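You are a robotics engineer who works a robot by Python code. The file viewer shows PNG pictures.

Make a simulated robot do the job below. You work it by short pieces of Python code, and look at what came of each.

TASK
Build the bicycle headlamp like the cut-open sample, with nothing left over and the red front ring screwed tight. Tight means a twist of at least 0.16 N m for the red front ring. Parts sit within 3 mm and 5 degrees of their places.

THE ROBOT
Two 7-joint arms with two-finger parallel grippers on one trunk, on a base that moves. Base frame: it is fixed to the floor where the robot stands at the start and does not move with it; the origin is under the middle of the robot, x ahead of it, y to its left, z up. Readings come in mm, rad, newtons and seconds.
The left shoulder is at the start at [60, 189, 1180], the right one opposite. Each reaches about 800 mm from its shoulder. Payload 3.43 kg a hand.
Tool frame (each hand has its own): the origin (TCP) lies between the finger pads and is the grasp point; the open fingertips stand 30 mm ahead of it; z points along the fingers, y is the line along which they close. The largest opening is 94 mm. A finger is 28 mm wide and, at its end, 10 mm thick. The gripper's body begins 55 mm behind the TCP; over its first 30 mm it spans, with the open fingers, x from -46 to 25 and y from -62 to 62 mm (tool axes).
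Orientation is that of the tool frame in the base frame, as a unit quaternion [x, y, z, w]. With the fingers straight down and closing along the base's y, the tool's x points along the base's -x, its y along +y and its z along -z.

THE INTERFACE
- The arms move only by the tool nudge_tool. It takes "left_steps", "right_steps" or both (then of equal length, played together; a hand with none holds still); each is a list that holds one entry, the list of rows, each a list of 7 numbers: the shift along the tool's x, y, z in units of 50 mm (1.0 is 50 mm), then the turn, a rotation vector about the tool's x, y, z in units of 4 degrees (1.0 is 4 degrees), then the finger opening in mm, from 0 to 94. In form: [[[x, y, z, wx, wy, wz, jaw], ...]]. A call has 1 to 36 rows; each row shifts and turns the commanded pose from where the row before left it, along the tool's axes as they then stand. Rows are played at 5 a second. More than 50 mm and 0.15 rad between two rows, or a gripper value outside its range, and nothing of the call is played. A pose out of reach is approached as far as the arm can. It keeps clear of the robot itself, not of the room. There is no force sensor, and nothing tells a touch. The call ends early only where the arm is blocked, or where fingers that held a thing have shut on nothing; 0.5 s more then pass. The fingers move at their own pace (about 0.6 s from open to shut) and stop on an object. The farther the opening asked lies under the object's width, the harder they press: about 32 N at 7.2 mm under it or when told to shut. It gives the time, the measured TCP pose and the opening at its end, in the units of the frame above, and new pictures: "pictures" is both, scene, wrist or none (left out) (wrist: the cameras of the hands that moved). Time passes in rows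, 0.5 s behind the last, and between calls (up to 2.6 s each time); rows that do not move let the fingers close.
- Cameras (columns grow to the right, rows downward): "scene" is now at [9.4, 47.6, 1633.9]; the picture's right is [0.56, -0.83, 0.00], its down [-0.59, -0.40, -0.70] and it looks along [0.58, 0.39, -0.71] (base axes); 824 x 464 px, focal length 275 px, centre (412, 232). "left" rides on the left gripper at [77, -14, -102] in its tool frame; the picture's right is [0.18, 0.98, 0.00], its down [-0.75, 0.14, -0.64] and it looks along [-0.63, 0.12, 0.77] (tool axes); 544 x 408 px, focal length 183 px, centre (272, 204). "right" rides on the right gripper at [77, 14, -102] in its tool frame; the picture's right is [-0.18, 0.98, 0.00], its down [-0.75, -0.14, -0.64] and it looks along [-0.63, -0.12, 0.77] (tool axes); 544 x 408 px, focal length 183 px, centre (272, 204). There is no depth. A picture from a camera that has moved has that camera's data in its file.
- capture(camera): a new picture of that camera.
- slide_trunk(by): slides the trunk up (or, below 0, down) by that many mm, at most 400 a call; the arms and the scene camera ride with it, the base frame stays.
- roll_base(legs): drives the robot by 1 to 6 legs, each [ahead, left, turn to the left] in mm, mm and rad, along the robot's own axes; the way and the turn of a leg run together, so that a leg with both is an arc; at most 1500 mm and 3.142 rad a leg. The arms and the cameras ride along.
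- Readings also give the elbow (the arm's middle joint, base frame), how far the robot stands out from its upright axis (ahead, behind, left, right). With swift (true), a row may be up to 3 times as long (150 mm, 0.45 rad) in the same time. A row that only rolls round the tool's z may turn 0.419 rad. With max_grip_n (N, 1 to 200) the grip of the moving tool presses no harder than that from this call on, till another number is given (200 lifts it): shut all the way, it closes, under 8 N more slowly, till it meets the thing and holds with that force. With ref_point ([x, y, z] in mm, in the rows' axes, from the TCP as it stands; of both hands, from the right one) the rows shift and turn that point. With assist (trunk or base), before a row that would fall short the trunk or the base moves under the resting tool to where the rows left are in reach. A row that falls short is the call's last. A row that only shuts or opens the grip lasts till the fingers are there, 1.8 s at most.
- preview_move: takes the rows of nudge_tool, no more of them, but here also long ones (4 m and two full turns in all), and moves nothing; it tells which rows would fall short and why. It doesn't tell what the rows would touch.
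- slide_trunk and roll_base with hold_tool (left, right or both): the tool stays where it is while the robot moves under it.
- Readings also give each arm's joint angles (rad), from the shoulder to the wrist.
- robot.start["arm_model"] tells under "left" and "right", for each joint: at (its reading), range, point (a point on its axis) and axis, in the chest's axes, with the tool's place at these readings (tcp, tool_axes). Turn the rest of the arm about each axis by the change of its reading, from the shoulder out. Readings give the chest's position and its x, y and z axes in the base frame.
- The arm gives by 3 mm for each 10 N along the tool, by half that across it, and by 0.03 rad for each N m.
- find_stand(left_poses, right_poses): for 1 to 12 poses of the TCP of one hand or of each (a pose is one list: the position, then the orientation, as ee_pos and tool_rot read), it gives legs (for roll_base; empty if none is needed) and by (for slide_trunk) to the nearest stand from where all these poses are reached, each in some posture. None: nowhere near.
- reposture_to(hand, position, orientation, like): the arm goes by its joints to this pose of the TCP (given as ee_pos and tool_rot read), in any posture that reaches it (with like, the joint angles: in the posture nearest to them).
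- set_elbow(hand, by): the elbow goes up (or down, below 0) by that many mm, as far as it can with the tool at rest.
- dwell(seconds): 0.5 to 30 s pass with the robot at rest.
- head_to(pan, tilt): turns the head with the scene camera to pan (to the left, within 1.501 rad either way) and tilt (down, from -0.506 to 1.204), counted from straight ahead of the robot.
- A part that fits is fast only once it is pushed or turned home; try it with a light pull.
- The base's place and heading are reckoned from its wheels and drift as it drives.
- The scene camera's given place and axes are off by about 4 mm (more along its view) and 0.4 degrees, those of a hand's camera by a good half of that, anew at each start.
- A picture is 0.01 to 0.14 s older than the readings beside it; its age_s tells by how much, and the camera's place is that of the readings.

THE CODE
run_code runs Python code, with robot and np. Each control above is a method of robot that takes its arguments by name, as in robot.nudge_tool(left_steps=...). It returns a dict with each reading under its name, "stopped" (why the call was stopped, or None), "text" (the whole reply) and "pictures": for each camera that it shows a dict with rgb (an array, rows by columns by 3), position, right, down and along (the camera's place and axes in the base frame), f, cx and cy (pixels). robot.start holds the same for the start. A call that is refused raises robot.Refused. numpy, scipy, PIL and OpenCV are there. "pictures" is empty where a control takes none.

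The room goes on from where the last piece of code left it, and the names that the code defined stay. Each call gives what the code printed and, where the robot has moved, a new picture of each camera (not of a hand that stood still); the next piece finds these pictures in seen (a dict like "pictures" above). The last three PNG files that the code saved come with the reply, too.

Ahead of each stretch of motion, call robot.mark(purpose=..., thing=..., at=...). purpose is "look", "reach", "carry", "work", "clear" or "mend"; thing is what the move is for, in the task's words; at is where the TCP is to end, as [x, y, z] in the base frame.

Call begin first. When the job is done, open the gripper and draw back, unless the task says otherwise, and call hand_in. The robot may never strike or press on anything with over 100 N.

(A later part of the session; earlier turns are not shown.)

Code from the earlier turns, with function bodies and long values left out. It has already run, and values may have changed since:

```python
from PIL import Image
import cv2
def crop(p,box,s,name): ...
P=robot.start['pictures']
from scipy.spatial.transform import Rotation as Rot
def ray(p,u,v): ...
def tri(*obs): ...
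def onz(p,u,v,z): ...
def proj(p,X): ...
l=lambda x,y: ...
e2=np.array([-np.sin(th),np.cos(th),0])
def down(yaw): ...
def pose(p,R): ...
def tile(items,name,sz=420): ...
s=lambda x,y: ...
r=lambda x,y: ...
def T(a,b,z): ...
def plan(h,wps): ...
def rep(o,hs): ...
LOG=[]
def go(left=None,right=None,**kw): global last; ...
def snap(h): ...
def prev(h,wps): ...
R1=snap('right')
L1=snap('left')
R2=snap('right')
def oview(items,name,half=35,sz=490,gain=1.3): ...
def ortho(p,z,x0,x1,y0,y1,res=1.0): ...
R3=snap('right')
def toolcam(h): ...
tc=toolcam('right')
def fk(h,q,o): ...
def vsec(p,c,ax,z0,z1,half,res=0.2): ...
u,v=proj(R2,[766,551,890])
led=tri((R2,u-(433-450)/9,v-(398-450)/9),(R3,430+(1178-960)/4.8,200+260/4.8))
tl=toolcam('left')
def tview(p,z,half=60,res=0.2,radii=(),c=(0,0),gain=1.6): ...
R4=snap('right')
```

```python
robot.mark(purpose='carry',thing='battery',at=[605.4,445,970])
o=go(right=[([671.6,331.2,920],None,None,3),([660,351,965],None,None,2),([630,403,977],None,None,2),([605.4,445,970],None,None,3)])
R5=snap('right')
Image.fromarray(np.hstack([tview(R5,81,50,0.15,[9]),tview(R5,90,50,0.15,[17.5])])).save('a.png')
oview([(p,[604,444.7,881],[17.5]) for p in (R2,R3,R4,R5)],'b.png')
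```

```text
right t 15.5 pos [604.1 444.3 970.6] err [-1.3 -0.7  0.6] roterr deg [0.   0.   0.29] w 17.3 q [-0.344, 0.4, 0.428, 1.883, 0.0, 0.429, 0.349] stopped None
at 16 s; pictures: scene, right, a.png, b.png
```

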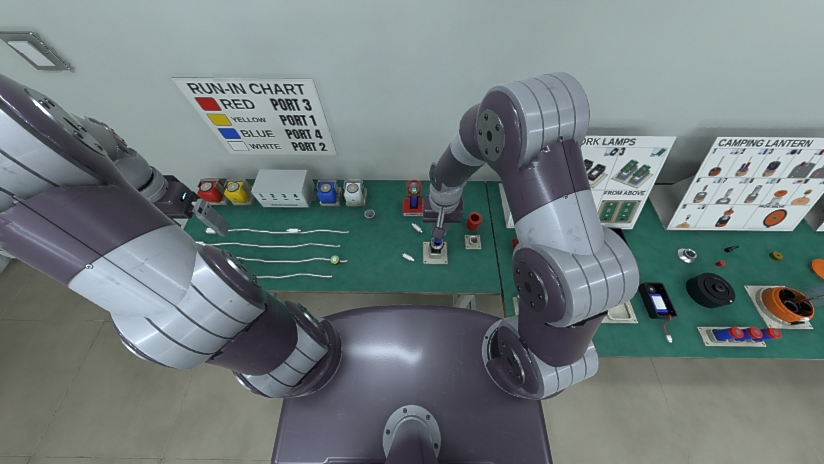

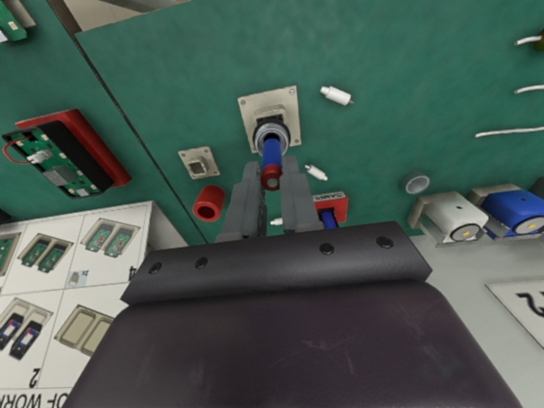

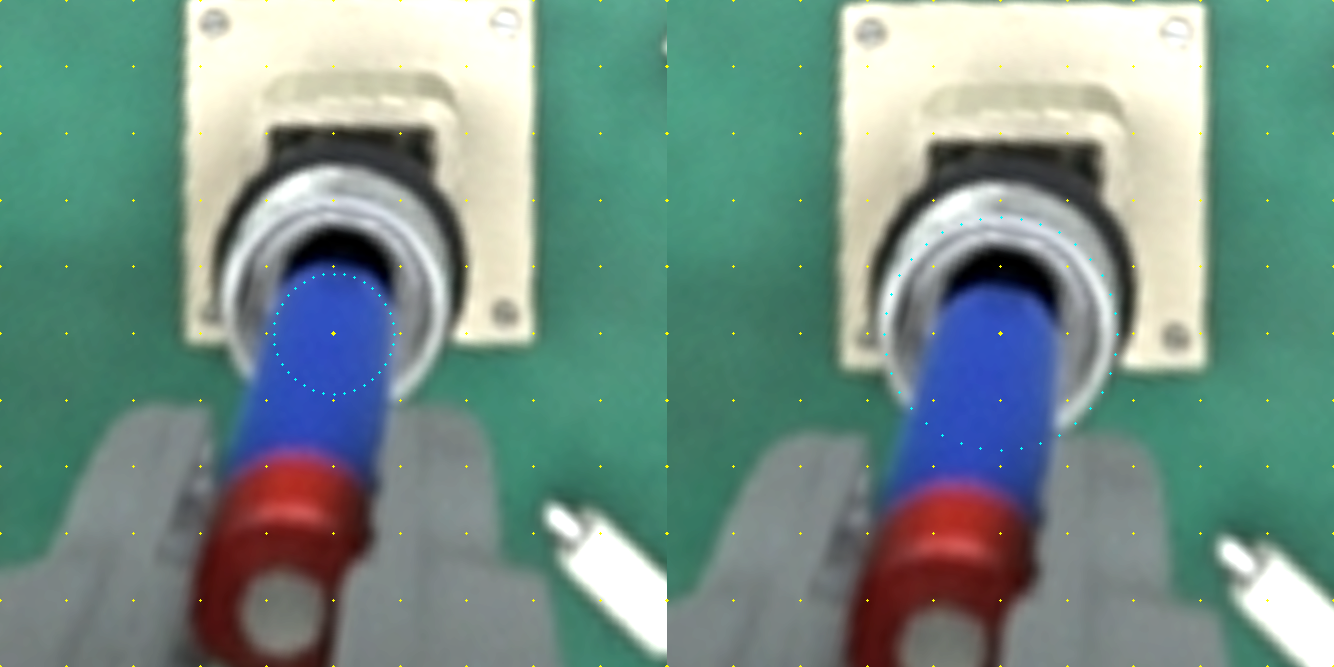

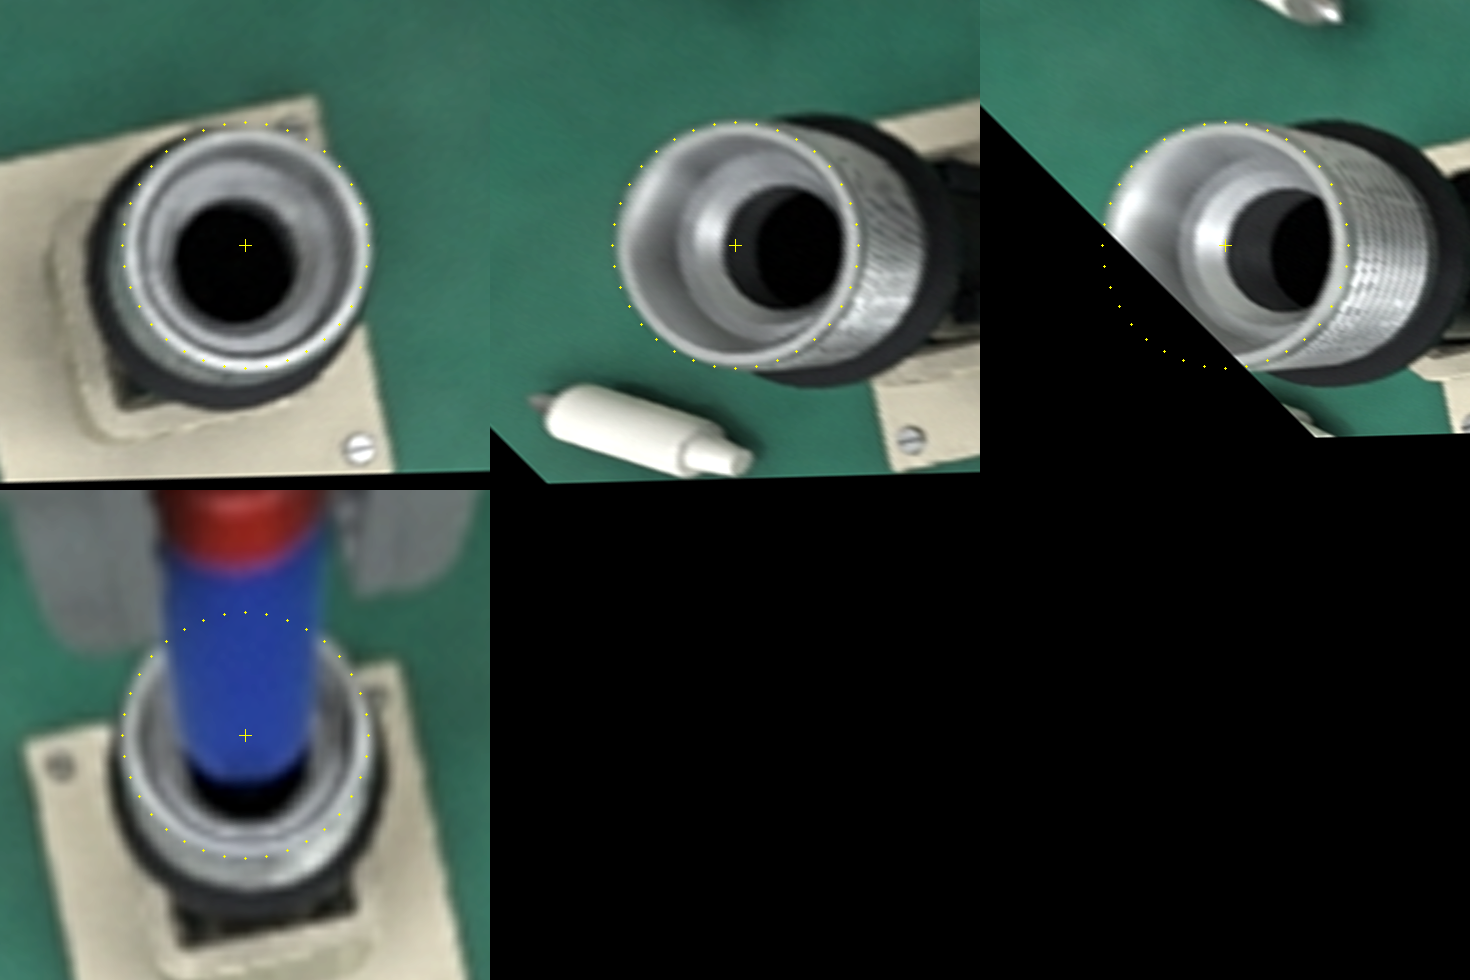

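```python
robot.mark(purpose='carry',thing='battery',at=[606.2,444.8,913])
o=go(right=[([607.1,444.6,960],None,None,2),([607.1,444.6,942],None,None,4)])
R6=snap('right')
Image.fromarray(np.hstack([tview(R6,16,50,0.15,[9]),tview(R6,62,50,0.15,[9,17.5])])).save('a.png')
```

```text
right t 17.0 pos [607.7 444.5 942.6] err [ 0.6 -0.1  0.6] roterr deg [-0.13  0.1   0.29] w 17.3 q [-0.339, 0.473, 0.459, 1.845, 0.002, 0.367, 0.342] stopped None
at 17 s; pictures: scene, right, a.png
```

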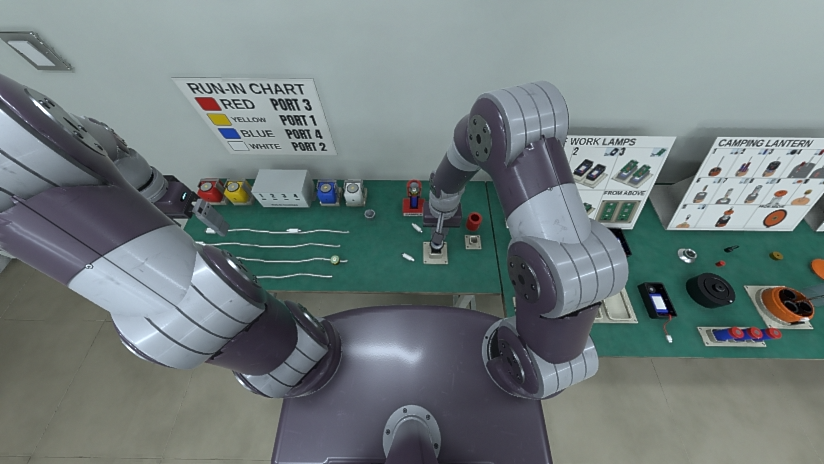

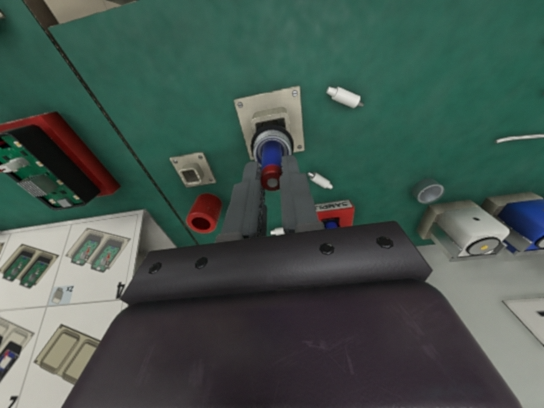

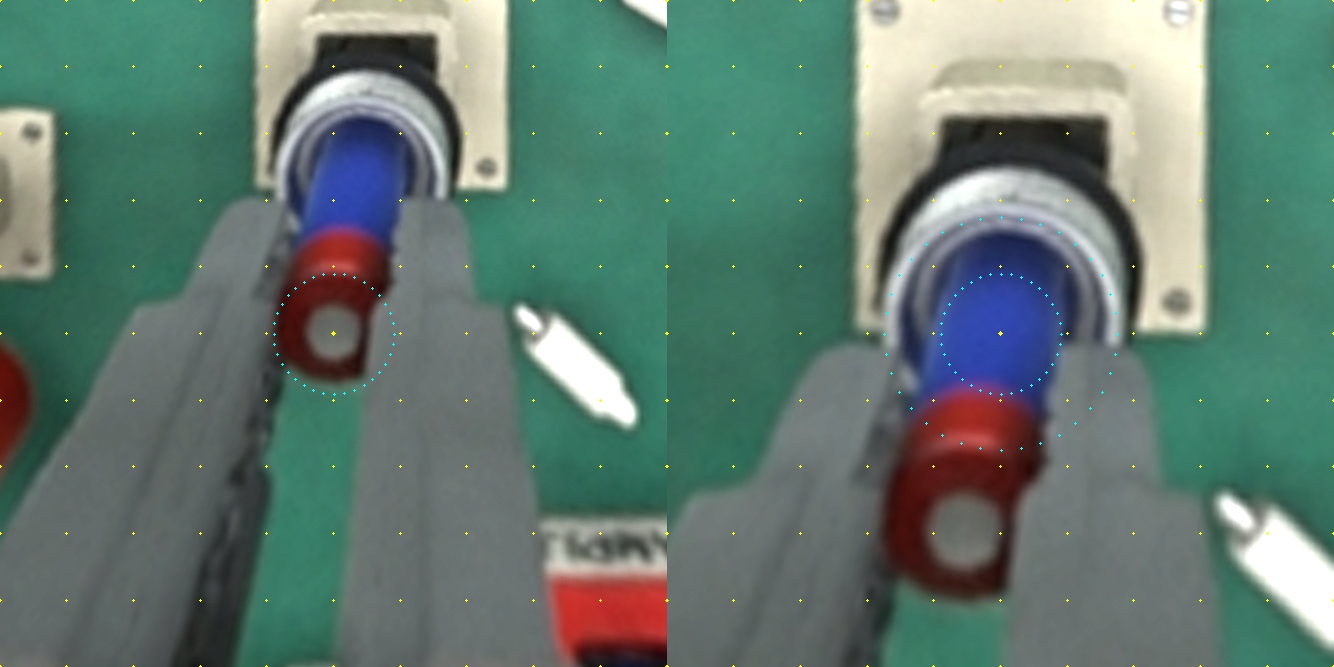

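```python
o=go(right=[([606.4,444.9,911.5],None,None,5),(None,None,None,1),(None,None,34,1)])
R7=snap('right')
Image.fromarray(np.hstack([tview(R7,30,50,0.15,[17.5]),tview(R7,38,50,0.15,[9])])).save('a.png')
S2=snap('scene')
print('led',tri((R1,369.3,88),(L1,168.5,113.2)),tri((R1,369.3,88),(L1,168.5,113.2),(S2,334.7,258.8)))
```

```text
right t 18.7 pos [607.8 445.  913.9] err [1.4 0.1 2.4] roterr deg [-0.11 -0.01  0.29] w 34.3 q [-0.34, 0.545, 0.49, 1.808, -0.002, 0.298, 0.347] stopped None
led (array([506.7, 746. , 817.3]), [0.5, 0.5]) (array([508.6, 746.1, 819.8]), [2.8, 2.3, 4.8])
at 19 s; pictures: scene, right, a.png
```

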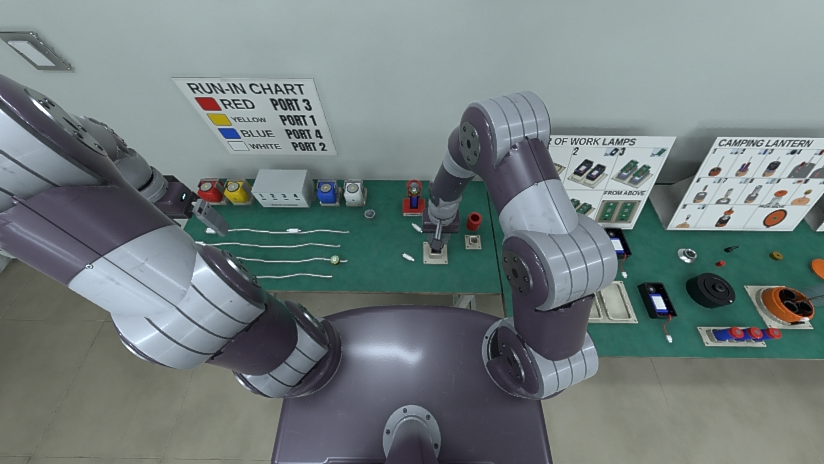

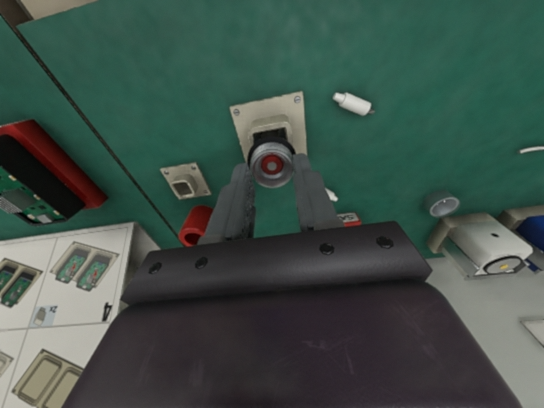

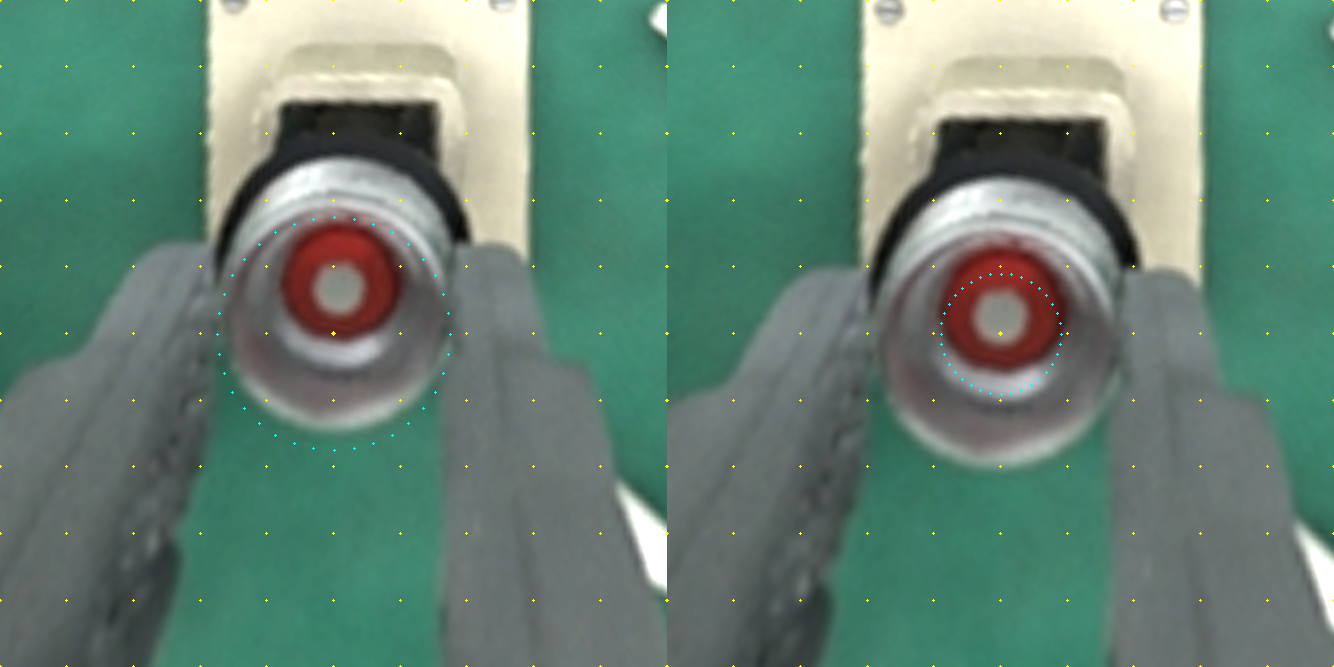

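```python
DL=down(-60);DR=down(150)
wr=[([606.4,444.9,930],down(20),60,2),([736,340,930],DR,70,16)]
wl=[([490,775,930],down(-50),50,14),([507,746,875],DL,46,4)]
prev('right',wr);prev('left',wl)
robot.mark(purpose='reach',thing='LED module',at=[507,746,875])
o=go(left=wl,right=wr)
R8=snap('right');L2=snap('left')
oview([(L1,[507,746,814],[14]),(R1,[507,746,814],[14]),(L2,[507,746,814],[14]),(R8,[604,444.7,881],[17.5]),(R8,[734.5,340,849],[21.5]),(R3,[734.5,340,849],[21.5])],'a.png')
crop(L2,(200,90,350,220),7,'b.png')
```

```text
every row is in reach
every row is in reach
left t 23.4 pos [506.9 746.  874.4] err [-0.1  0.  -0.6] roterr deg [ 0.21  0.14 -0.16] w 45.3 q [0.185, 0.555, 0.592, 1.908, -0.031, 0.089, -1.421] stopped None
right t 23.4 pos [737.5 337.9 929.1] err [ 1.5 -2.1 -0.9] roterr deg [0.17 0.19 0.34] w 70.4 q [0.035, 0.712, 0.358, 1.508, 0.005, 0.564, -2.443] stopped None
at 23 s; pictures: scene, right, left, a.png, b.png
```

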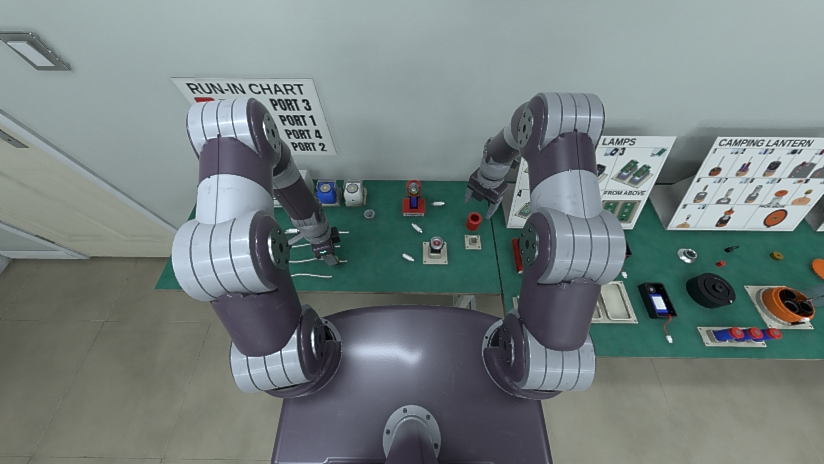

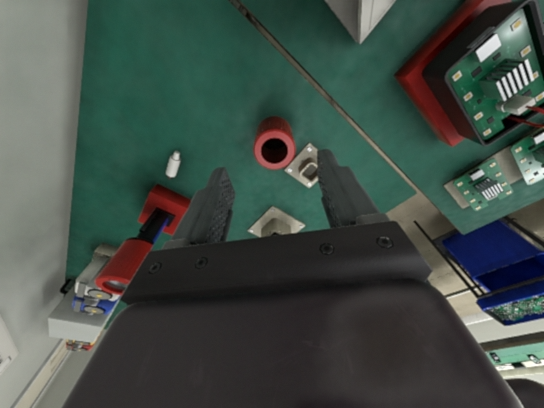

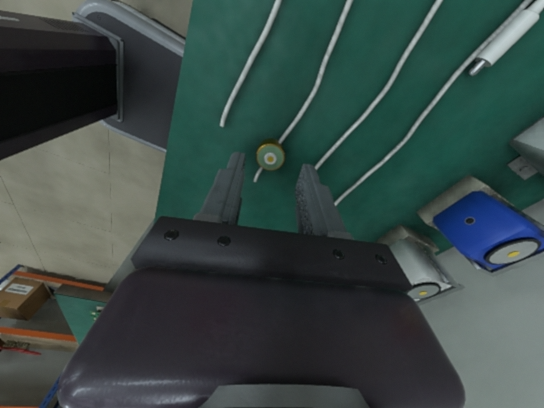

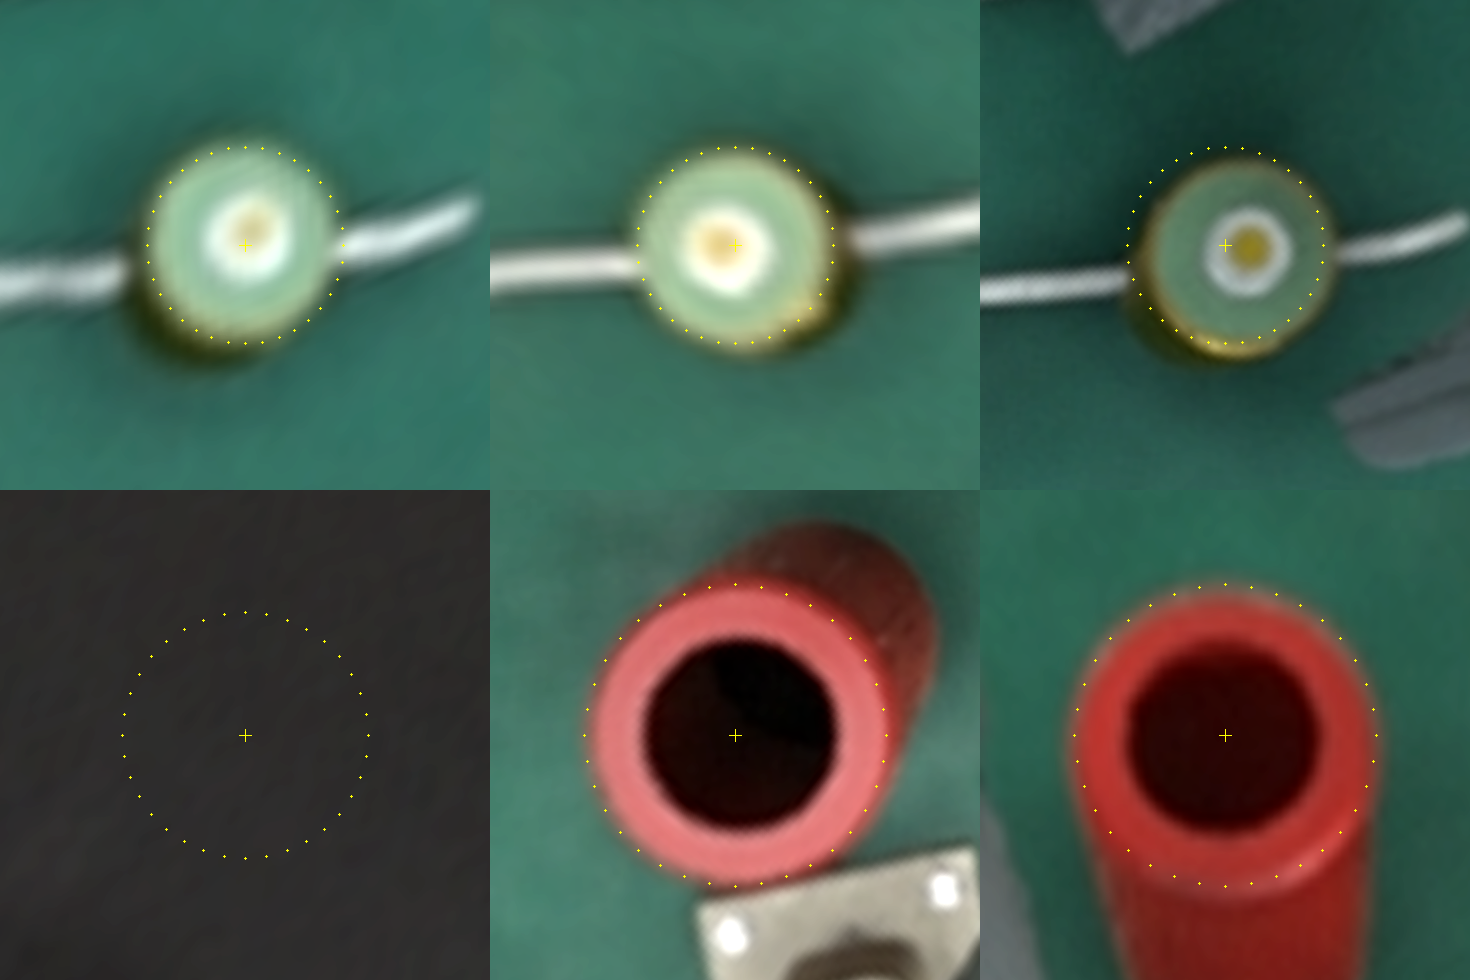

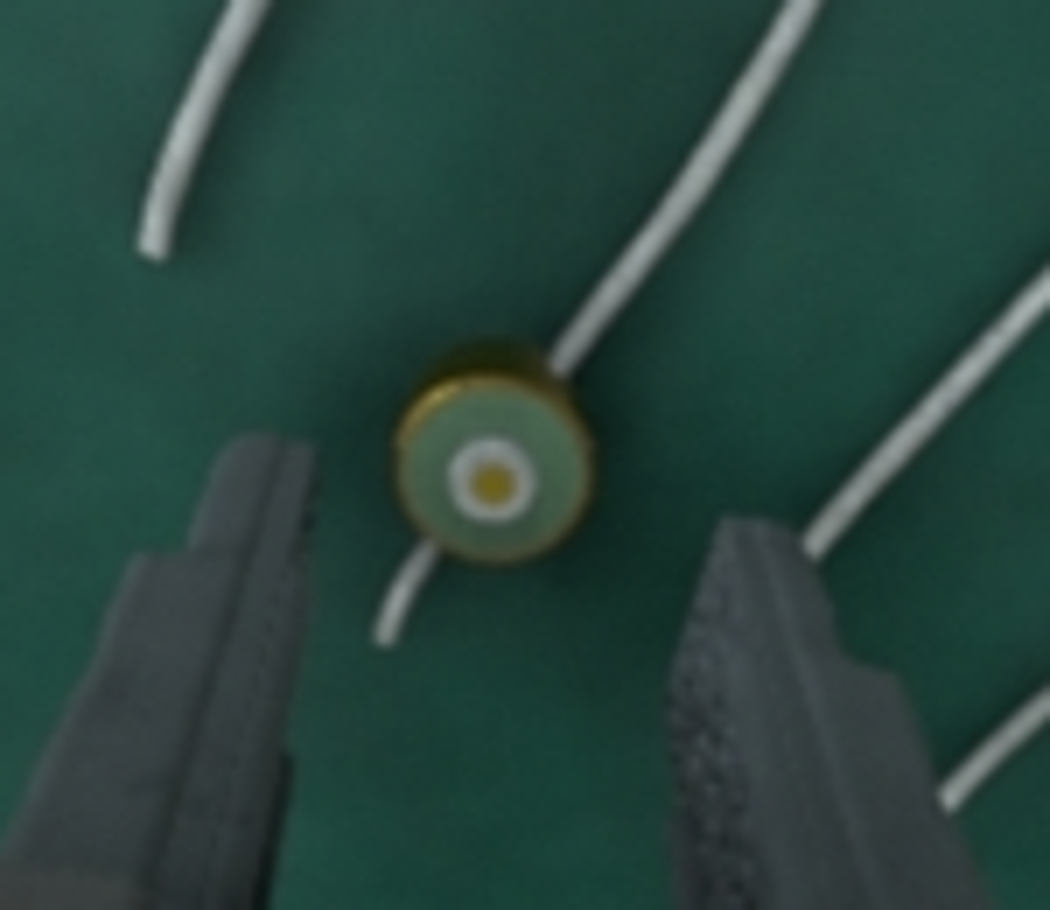

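```python
robot.mark(purpose='reach',thing='LED module',at=[505,744.7,838])
o=go(left=[([505,744.7,850],None,42,2),([505,744.7,838],None,42,2),(None,None,0,1)],max_grip_n=18)
L3=snap('left')
Image.fromarray(np.hstack([tview(L3,22,50,0.15,[14],gain=2.2),tview(L3,30,50,0.15,[14],gain=2.2)])).save('a.png')
oview([(L2,[505,744.7,816],[14]),(L3,[505,744.7,816],[14])],'b.png',gain=2)
```

```text
left t 25.9 pos [504.3 745.9 839.5] err [-0.7  1.2  1.5] roterr deg [ 0.02  0.26 -0.1 ] w 26.0 q [0.187, 0.653, 0.646, 1.824, -0.087, 0.019, -1.368] stopped None
at 26 s; pictures: scene, left, a.png, b.png
```

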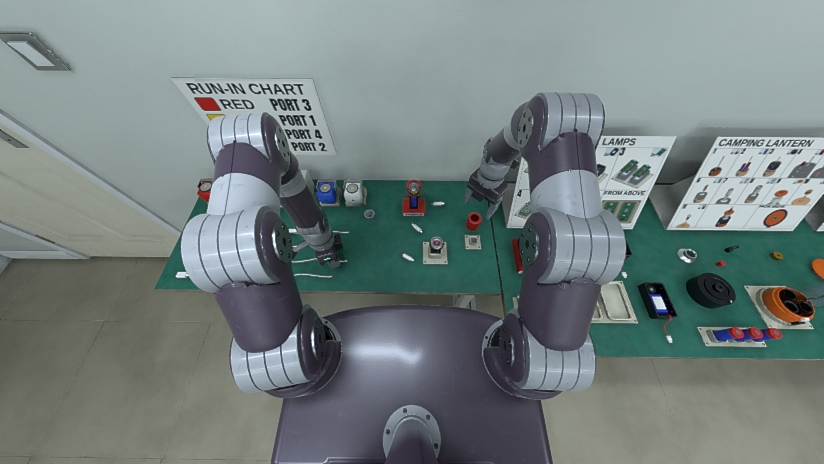

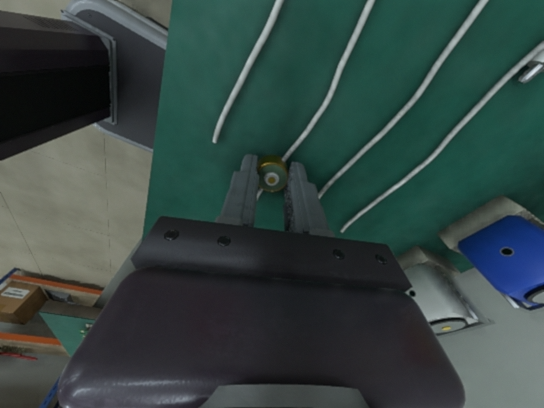

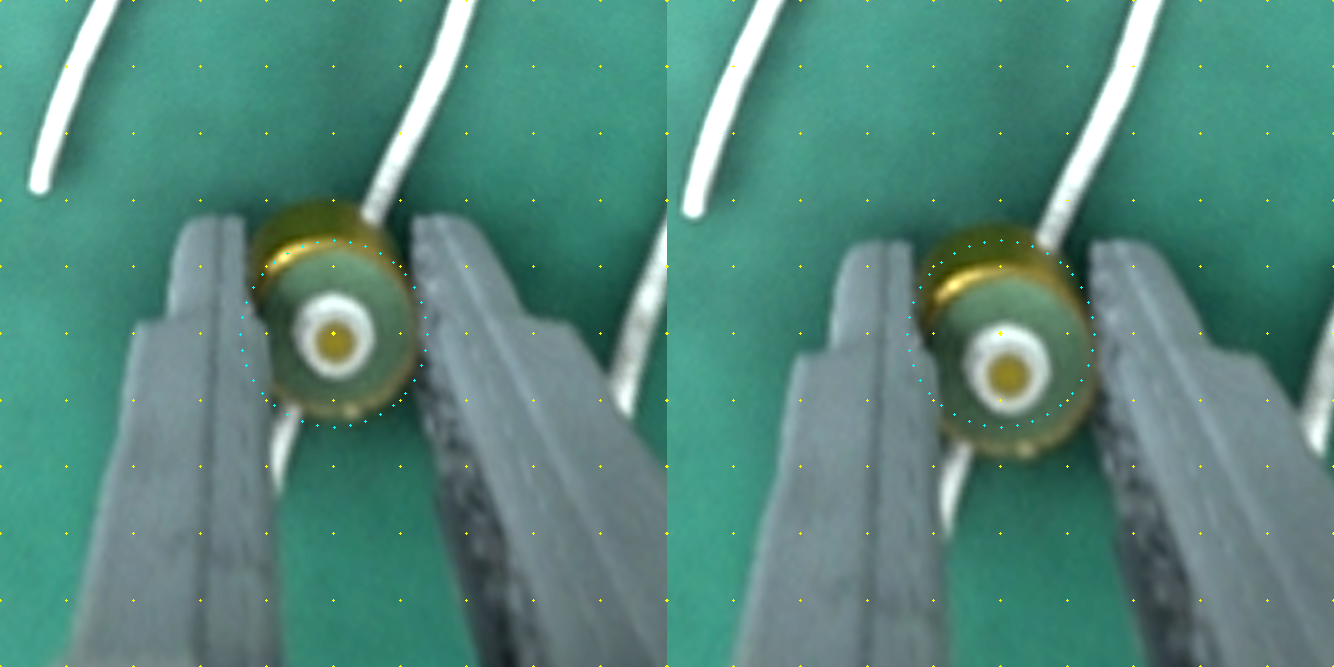

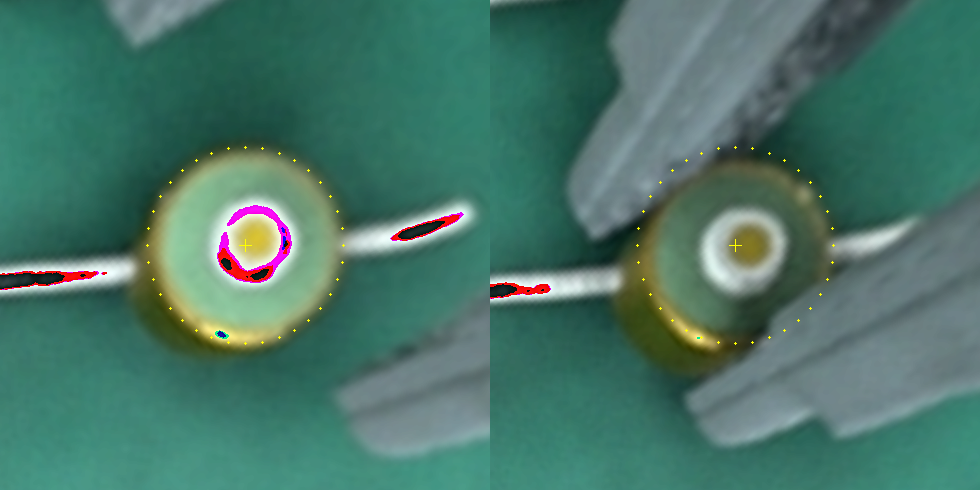

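```python
wl=[([505,744.7,862],None,None,2),([520,700,915],None,None,2),([590,487,945],None,None,6),([604.3,444.7,928],None,None,3)]
prev('left',wl)
robot.mark(purpose='carry',thing='LED module',at=[604.3,444.7,928])
o=go(left=wl)
L4=snap('left')
Image.fromarray(np.hstack([tview(L4,22,40,0.12,[13.5],gain=2.0),tview(L4,47,40,0.12,[17.3,14.5],gain=1.6)])).save('a.png')
oview([(L4,[604,444.7,881],[17.5]),(L4,[604,444.7,803],[17.5]),(R5,[604,444.7,803],[17.5])],'b.png',half=55)
```

```text
every row is in reach
left t 29.0 pos [600.8 444.6 929.7] err [-3.5 -0.1  1.7] roterr deg [ 0.07  0.35 -0.1 ] w 26.0 q [-0.675, 0.639, 0.428, 1.559, -0.002, 0.52, -0.592] stopped None
at 29 s; pictures: scene, left, a.png, b.png
```

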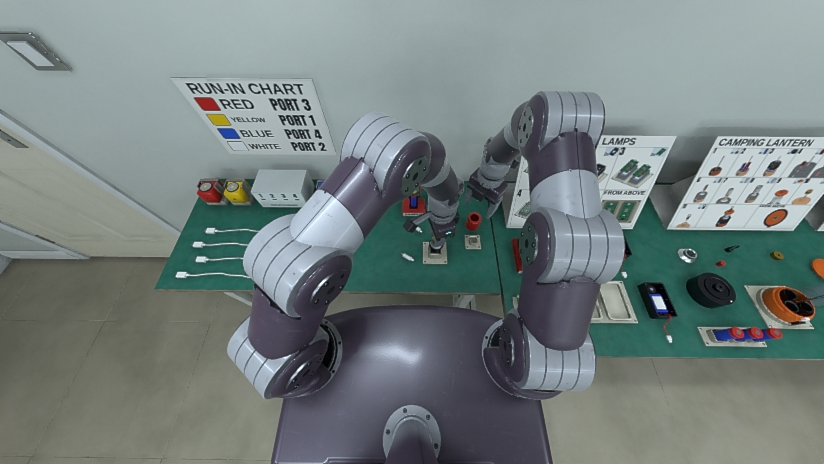

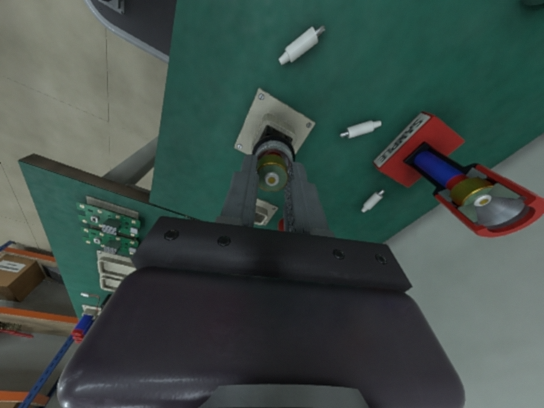

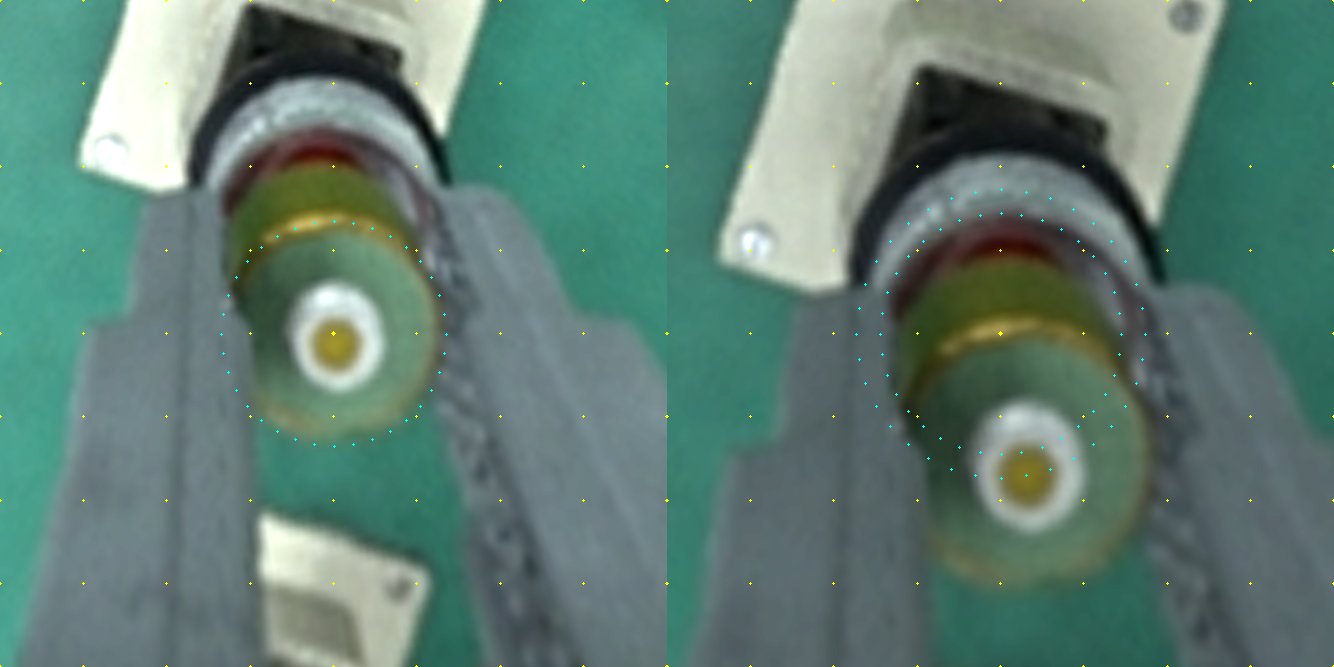

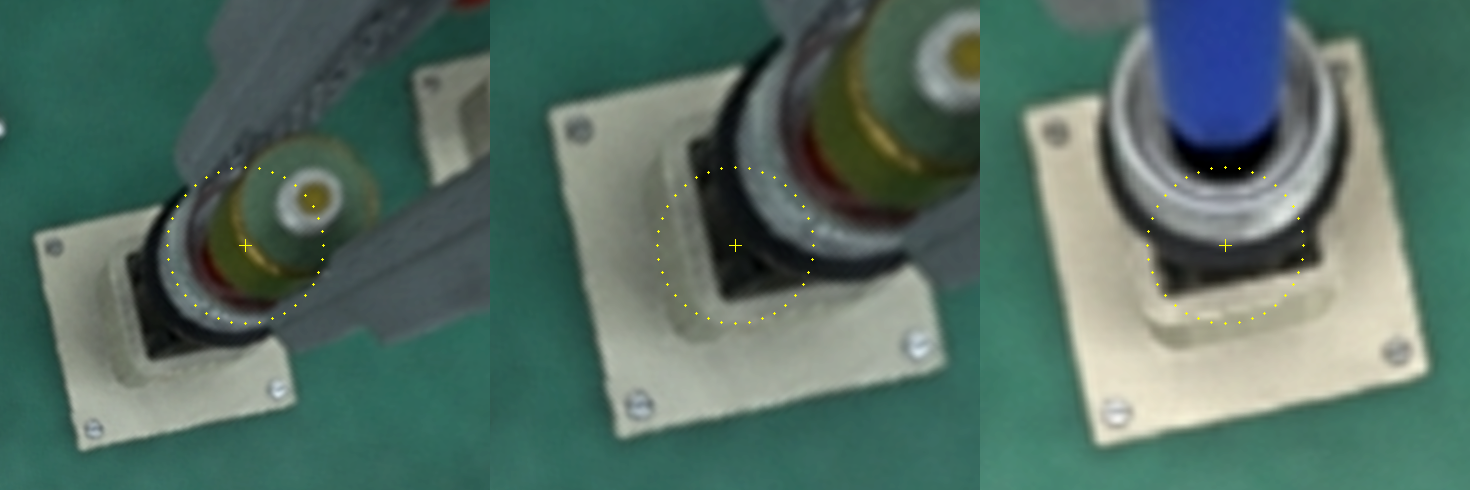

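```python
def camtcp(p):
    t=toolcam(p['h']);A=np.stack([p['right'],p['down'],p['along']],1)@np.stack([t['right'],t['down'],t['along']],1).T
    return p['position']-A@t['position'],Rot.from_matrix(A)
for p in LOG:
    if p['h']!='scene':
        c,R=camtcp(p);print(p['h'],(c-p['cmd'][0]).round(1),(p['tcp']-p['cmd'][0]).round(1),np.degrees((R*p['cmd'][1].inv()).as_rotvec()).round(2))
def overlay(p,circs,half=32,sz=700,gain=1.6,ctr=None):
    u,v=proj(p,circs[0][0]) if ctr is None else ctr
    M=np.array([[2*half/sz,0,u-half],[0,2*half/sz,v-half]],np.float32);M[:,2]+=half/sz-0.5
    im=np.clip(cv2.warpAffine(p['rgb'],M,(sz,sz),flags=cv2.INTER_CUBIC|cv2.WARP_INVERSE_MAP)*float(gain),0,255).astype(np.uint8)
    cols=[(255,255,0),(0,255,255),(255,0,255),(0,255,0),(255,255,255),(255,128,0),(0,128,255)]
    for k,(c,r_) in enumerate(circs):
        a=np.radians(np.arange(0,360,8));X=np.array(c,float)+r_*np.stack([np.cos(a),np.sin(a),0*a],1)
        for q in (proj(p,X)-[u-half,v-half])*sz/2/half: cv2.circle(im,(int(q[0]),int(q[1])),1,cols[k%7],-1)
    return im
def neck(x,y,z): return [((x,y,z),17.1),((x,y,z),14.8),((x,y,z-16),17.1),((x,y,z-17.5),21)]
def tp(p): return dict(toolcam(p['h']),rgb=p['rgb'])
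Image.fromarray(np.vstack([np.hstack([overlay(R3,neck(604,444.3,881),60),overlay(R5,neck(604.5,444.7,881),28)]),np.hstack([overlay(tp(R7),neck(1.5,0.2,32),32),overlay(tp(L4),neck(-0.8,2.2,48)+[((0.3,0,22),13.3),((0.3,0,37),13.3)],32,gain=2.2)])])).save('a.png')
```

```text
right [ 0.2 -0.2 -0.5] [0. 0. 0.] [-0.03 -0.06 -0.02]
left [ 0.2 -0.1  0. ] [0. 0. 0.] [ 0.    0.09 -0.01]
right [ 1.2  0.3 -1.8] [ 1.   0.1 -0.9] [ 0.07  0.13 -0.11]
right [ 0.4  0.2 -0.2] [-1.  -0.2  1.7] [-0.05 -0.19  0.18]
right [0.5 0.2 0.2] [-0.4  0.2  1.1] [-0.02  0.17  0.26]
right [-0.9  0.3  0.9] [-1.3 -0.7  0.6] [-0.02 -0.03  0.27]
right [ 1.3  0.1 -0.9] [ 0.6 -0.1  0.6] [-0.04  0.06  0.16]
right [1.6 1.  0.5] [1.4 0.1 2.4] [-0.12  0.11  0.24]
right [ 2.4 -1.1 -0.4] [ 1.5 -2.1 -0.9] [0.08 0.09 0.2 ]
left [-1.5 -0.3  1.9] [-0.1  0.  -0.6] [ 0.07  0.26 -0.14]
left [-1.4 -0.5  1.2] [-0.7  1.2  1.5] [ 0.07  0.21 -0.07]
left [-2.  -1.1  2.6] [-3.5 -0.1  1.7] [ 0.08  0.17 -0.2 ]
at 29 s; pictures: a.png
```

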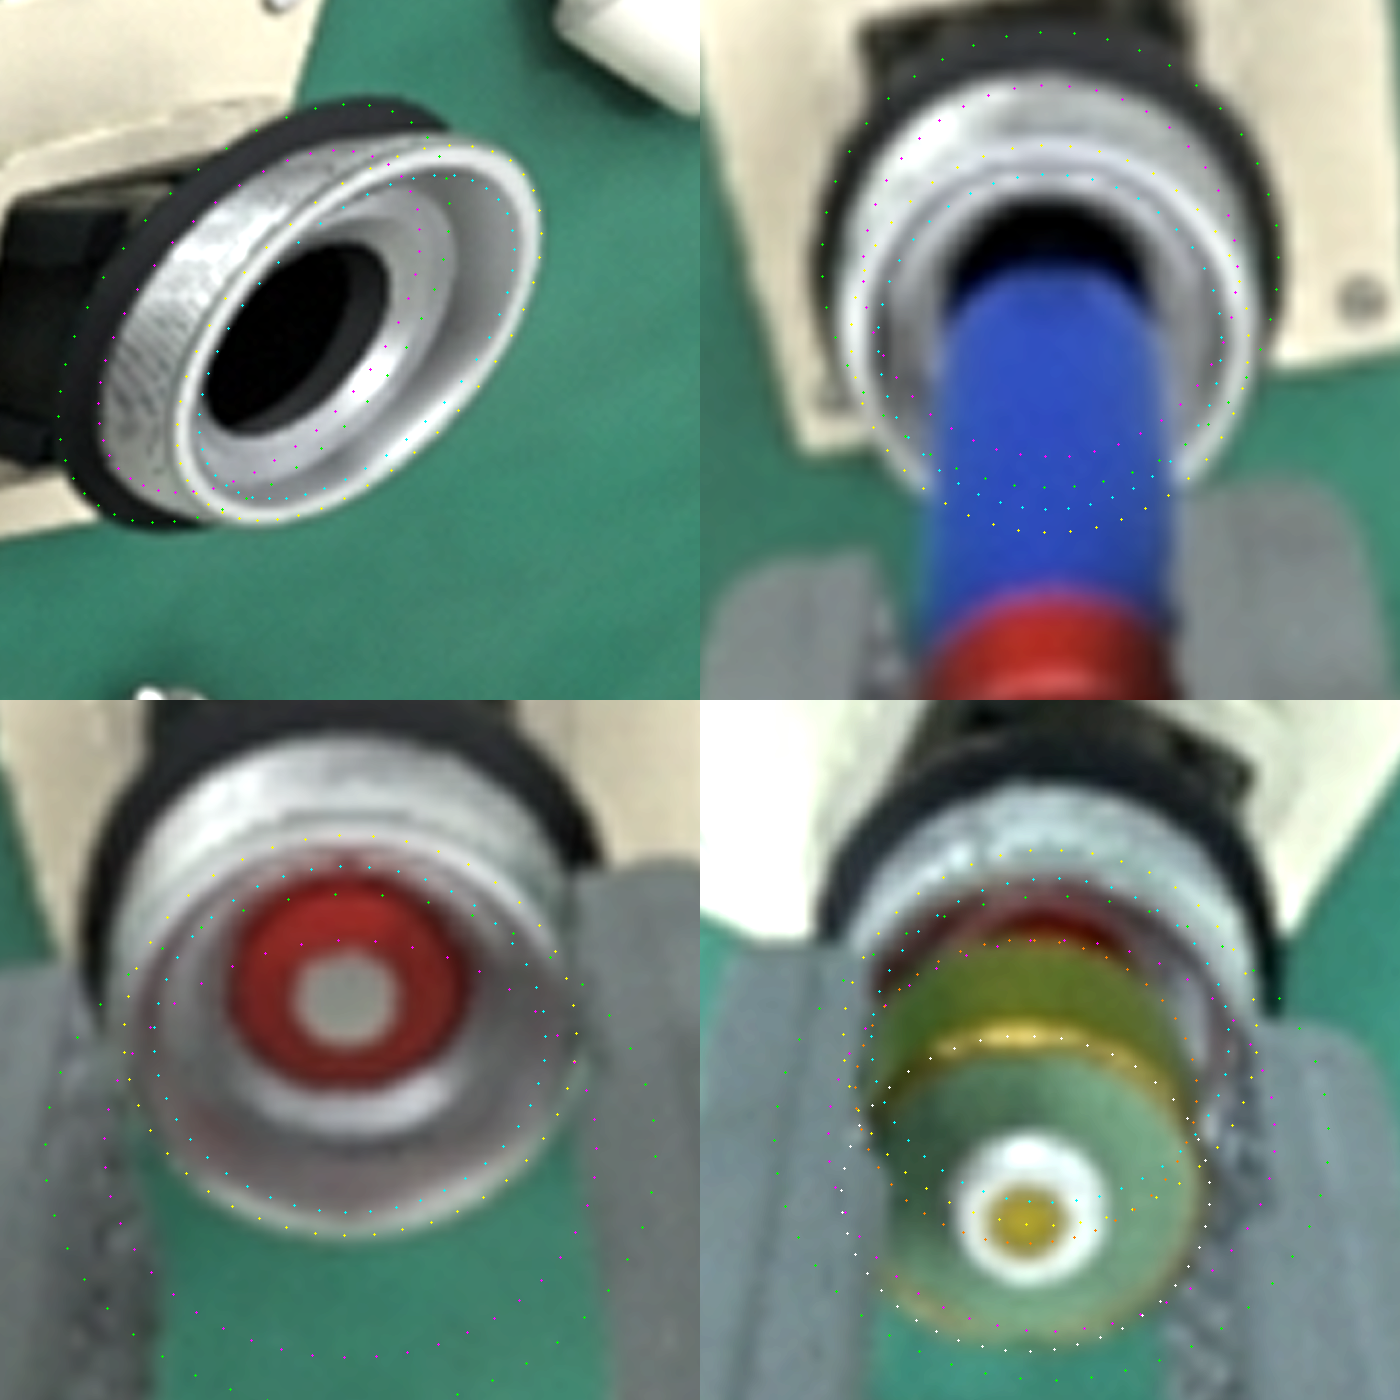

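```python
def neckt(x,y,z): return [((x,y,z),17.1),((x,y,z),14.7),((x,y,z+16),17.7),((x,y,z+17.5),21.7)]
robot.mark(purpose='carry',thing='LED module',at=[606.9,444.6,910])
o=go(left=[([606.9,444.6,923],None,None,1),([606.9,444.6,918.5],None,None,2)])
L5=snap('left');print(camtcp(L5)[0])
Image.fromarray(np.hstack([overlay(tp(L4),neckt(-0.8,2.2,48)+[((0.5,0,22),13.4),((0.5,0,38),13.4)],32,gain=2.2),overlay(tp(L5),neckt(0.5,0,38.5)+[((0.5,0,22),13.4),((0.5,0,38),13.4)],32,gain=2.2)])).save('a.png')
```

```text
left t 30.5 pos [604.7 443.4 919.4] err [-2.2 -1.2  0.9] roterr deg [ 0.02  0.26 -0.1 ] w 26.0 q [-0.67, 0.67, 0.431, 1.536, -0.002, 0.506, -0.597] stopped None
[605.68022876 444.1286707  919.60468731]
at 31 s; pictures: scene, left, a.png
```

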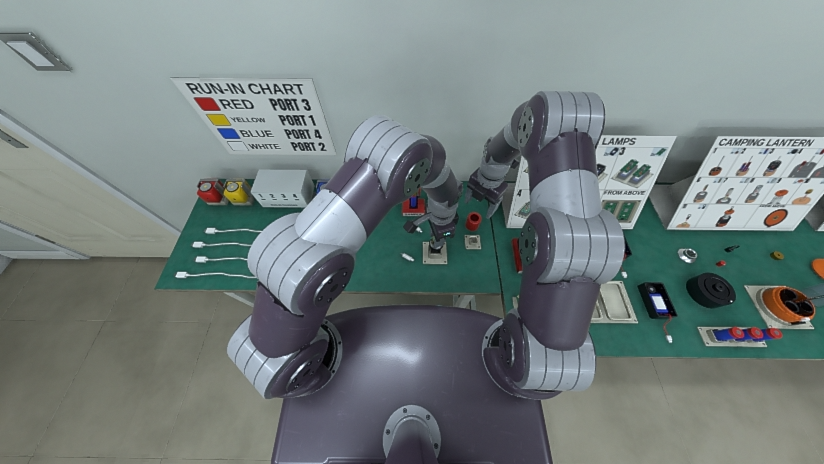

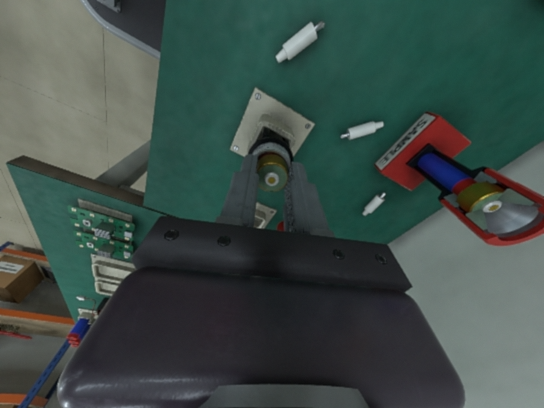

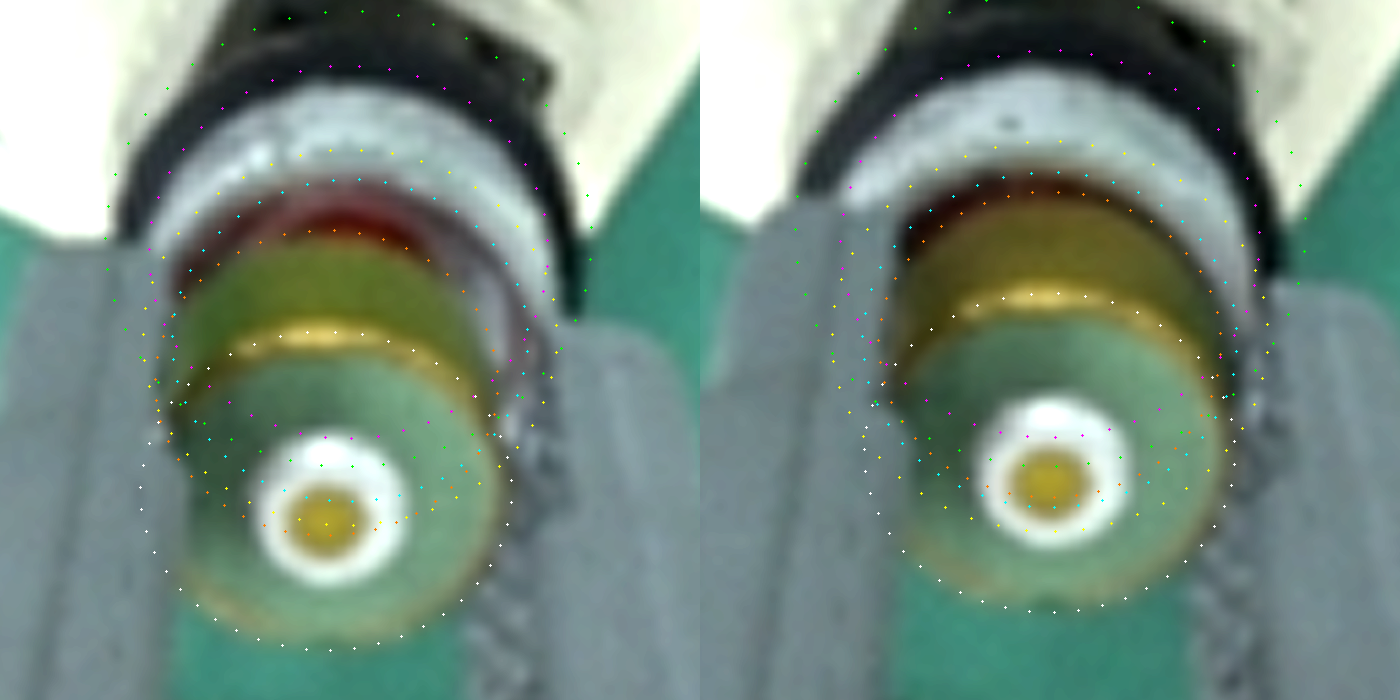

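```python
o=go(left=[([606.4,444.3,917],None,None,1),([606.4,444.3,910.3],None,None,3)])
L6=snap('left');print(camtcp(L6)[0])
def neckt(x,y,z): return [((x,y,z),17.1),((x,y,z),14.7),((x,y,z+14),17.1),((x,y,z+15),20.7)]
Image.fromarray(np.hstack([overlay(tp(L5),[((0.5,0,22),13.4)]+neckt(0.5,-0.6,38.5),32,gain=2.2),overlay(tp(L6),[((0.5,0,22),13.4)]+neckt(0.5,0,30.3),32,gain=2.2)])).save('a.png')
```

```text
left t 31.6 pos [605.3 443.6 913.3] err [-1.1 -0.7  3. ] roterr deg [ 0.02  0.26 -0.1 ] w 26.0 q [-0.67, 0.684, 0.433, 1.527, 0.0, 0.499, -0.597] stopped None
[604.42050674 443.16788798 914.51630673]
at 32 s; pictures: scene, left, a.png
```

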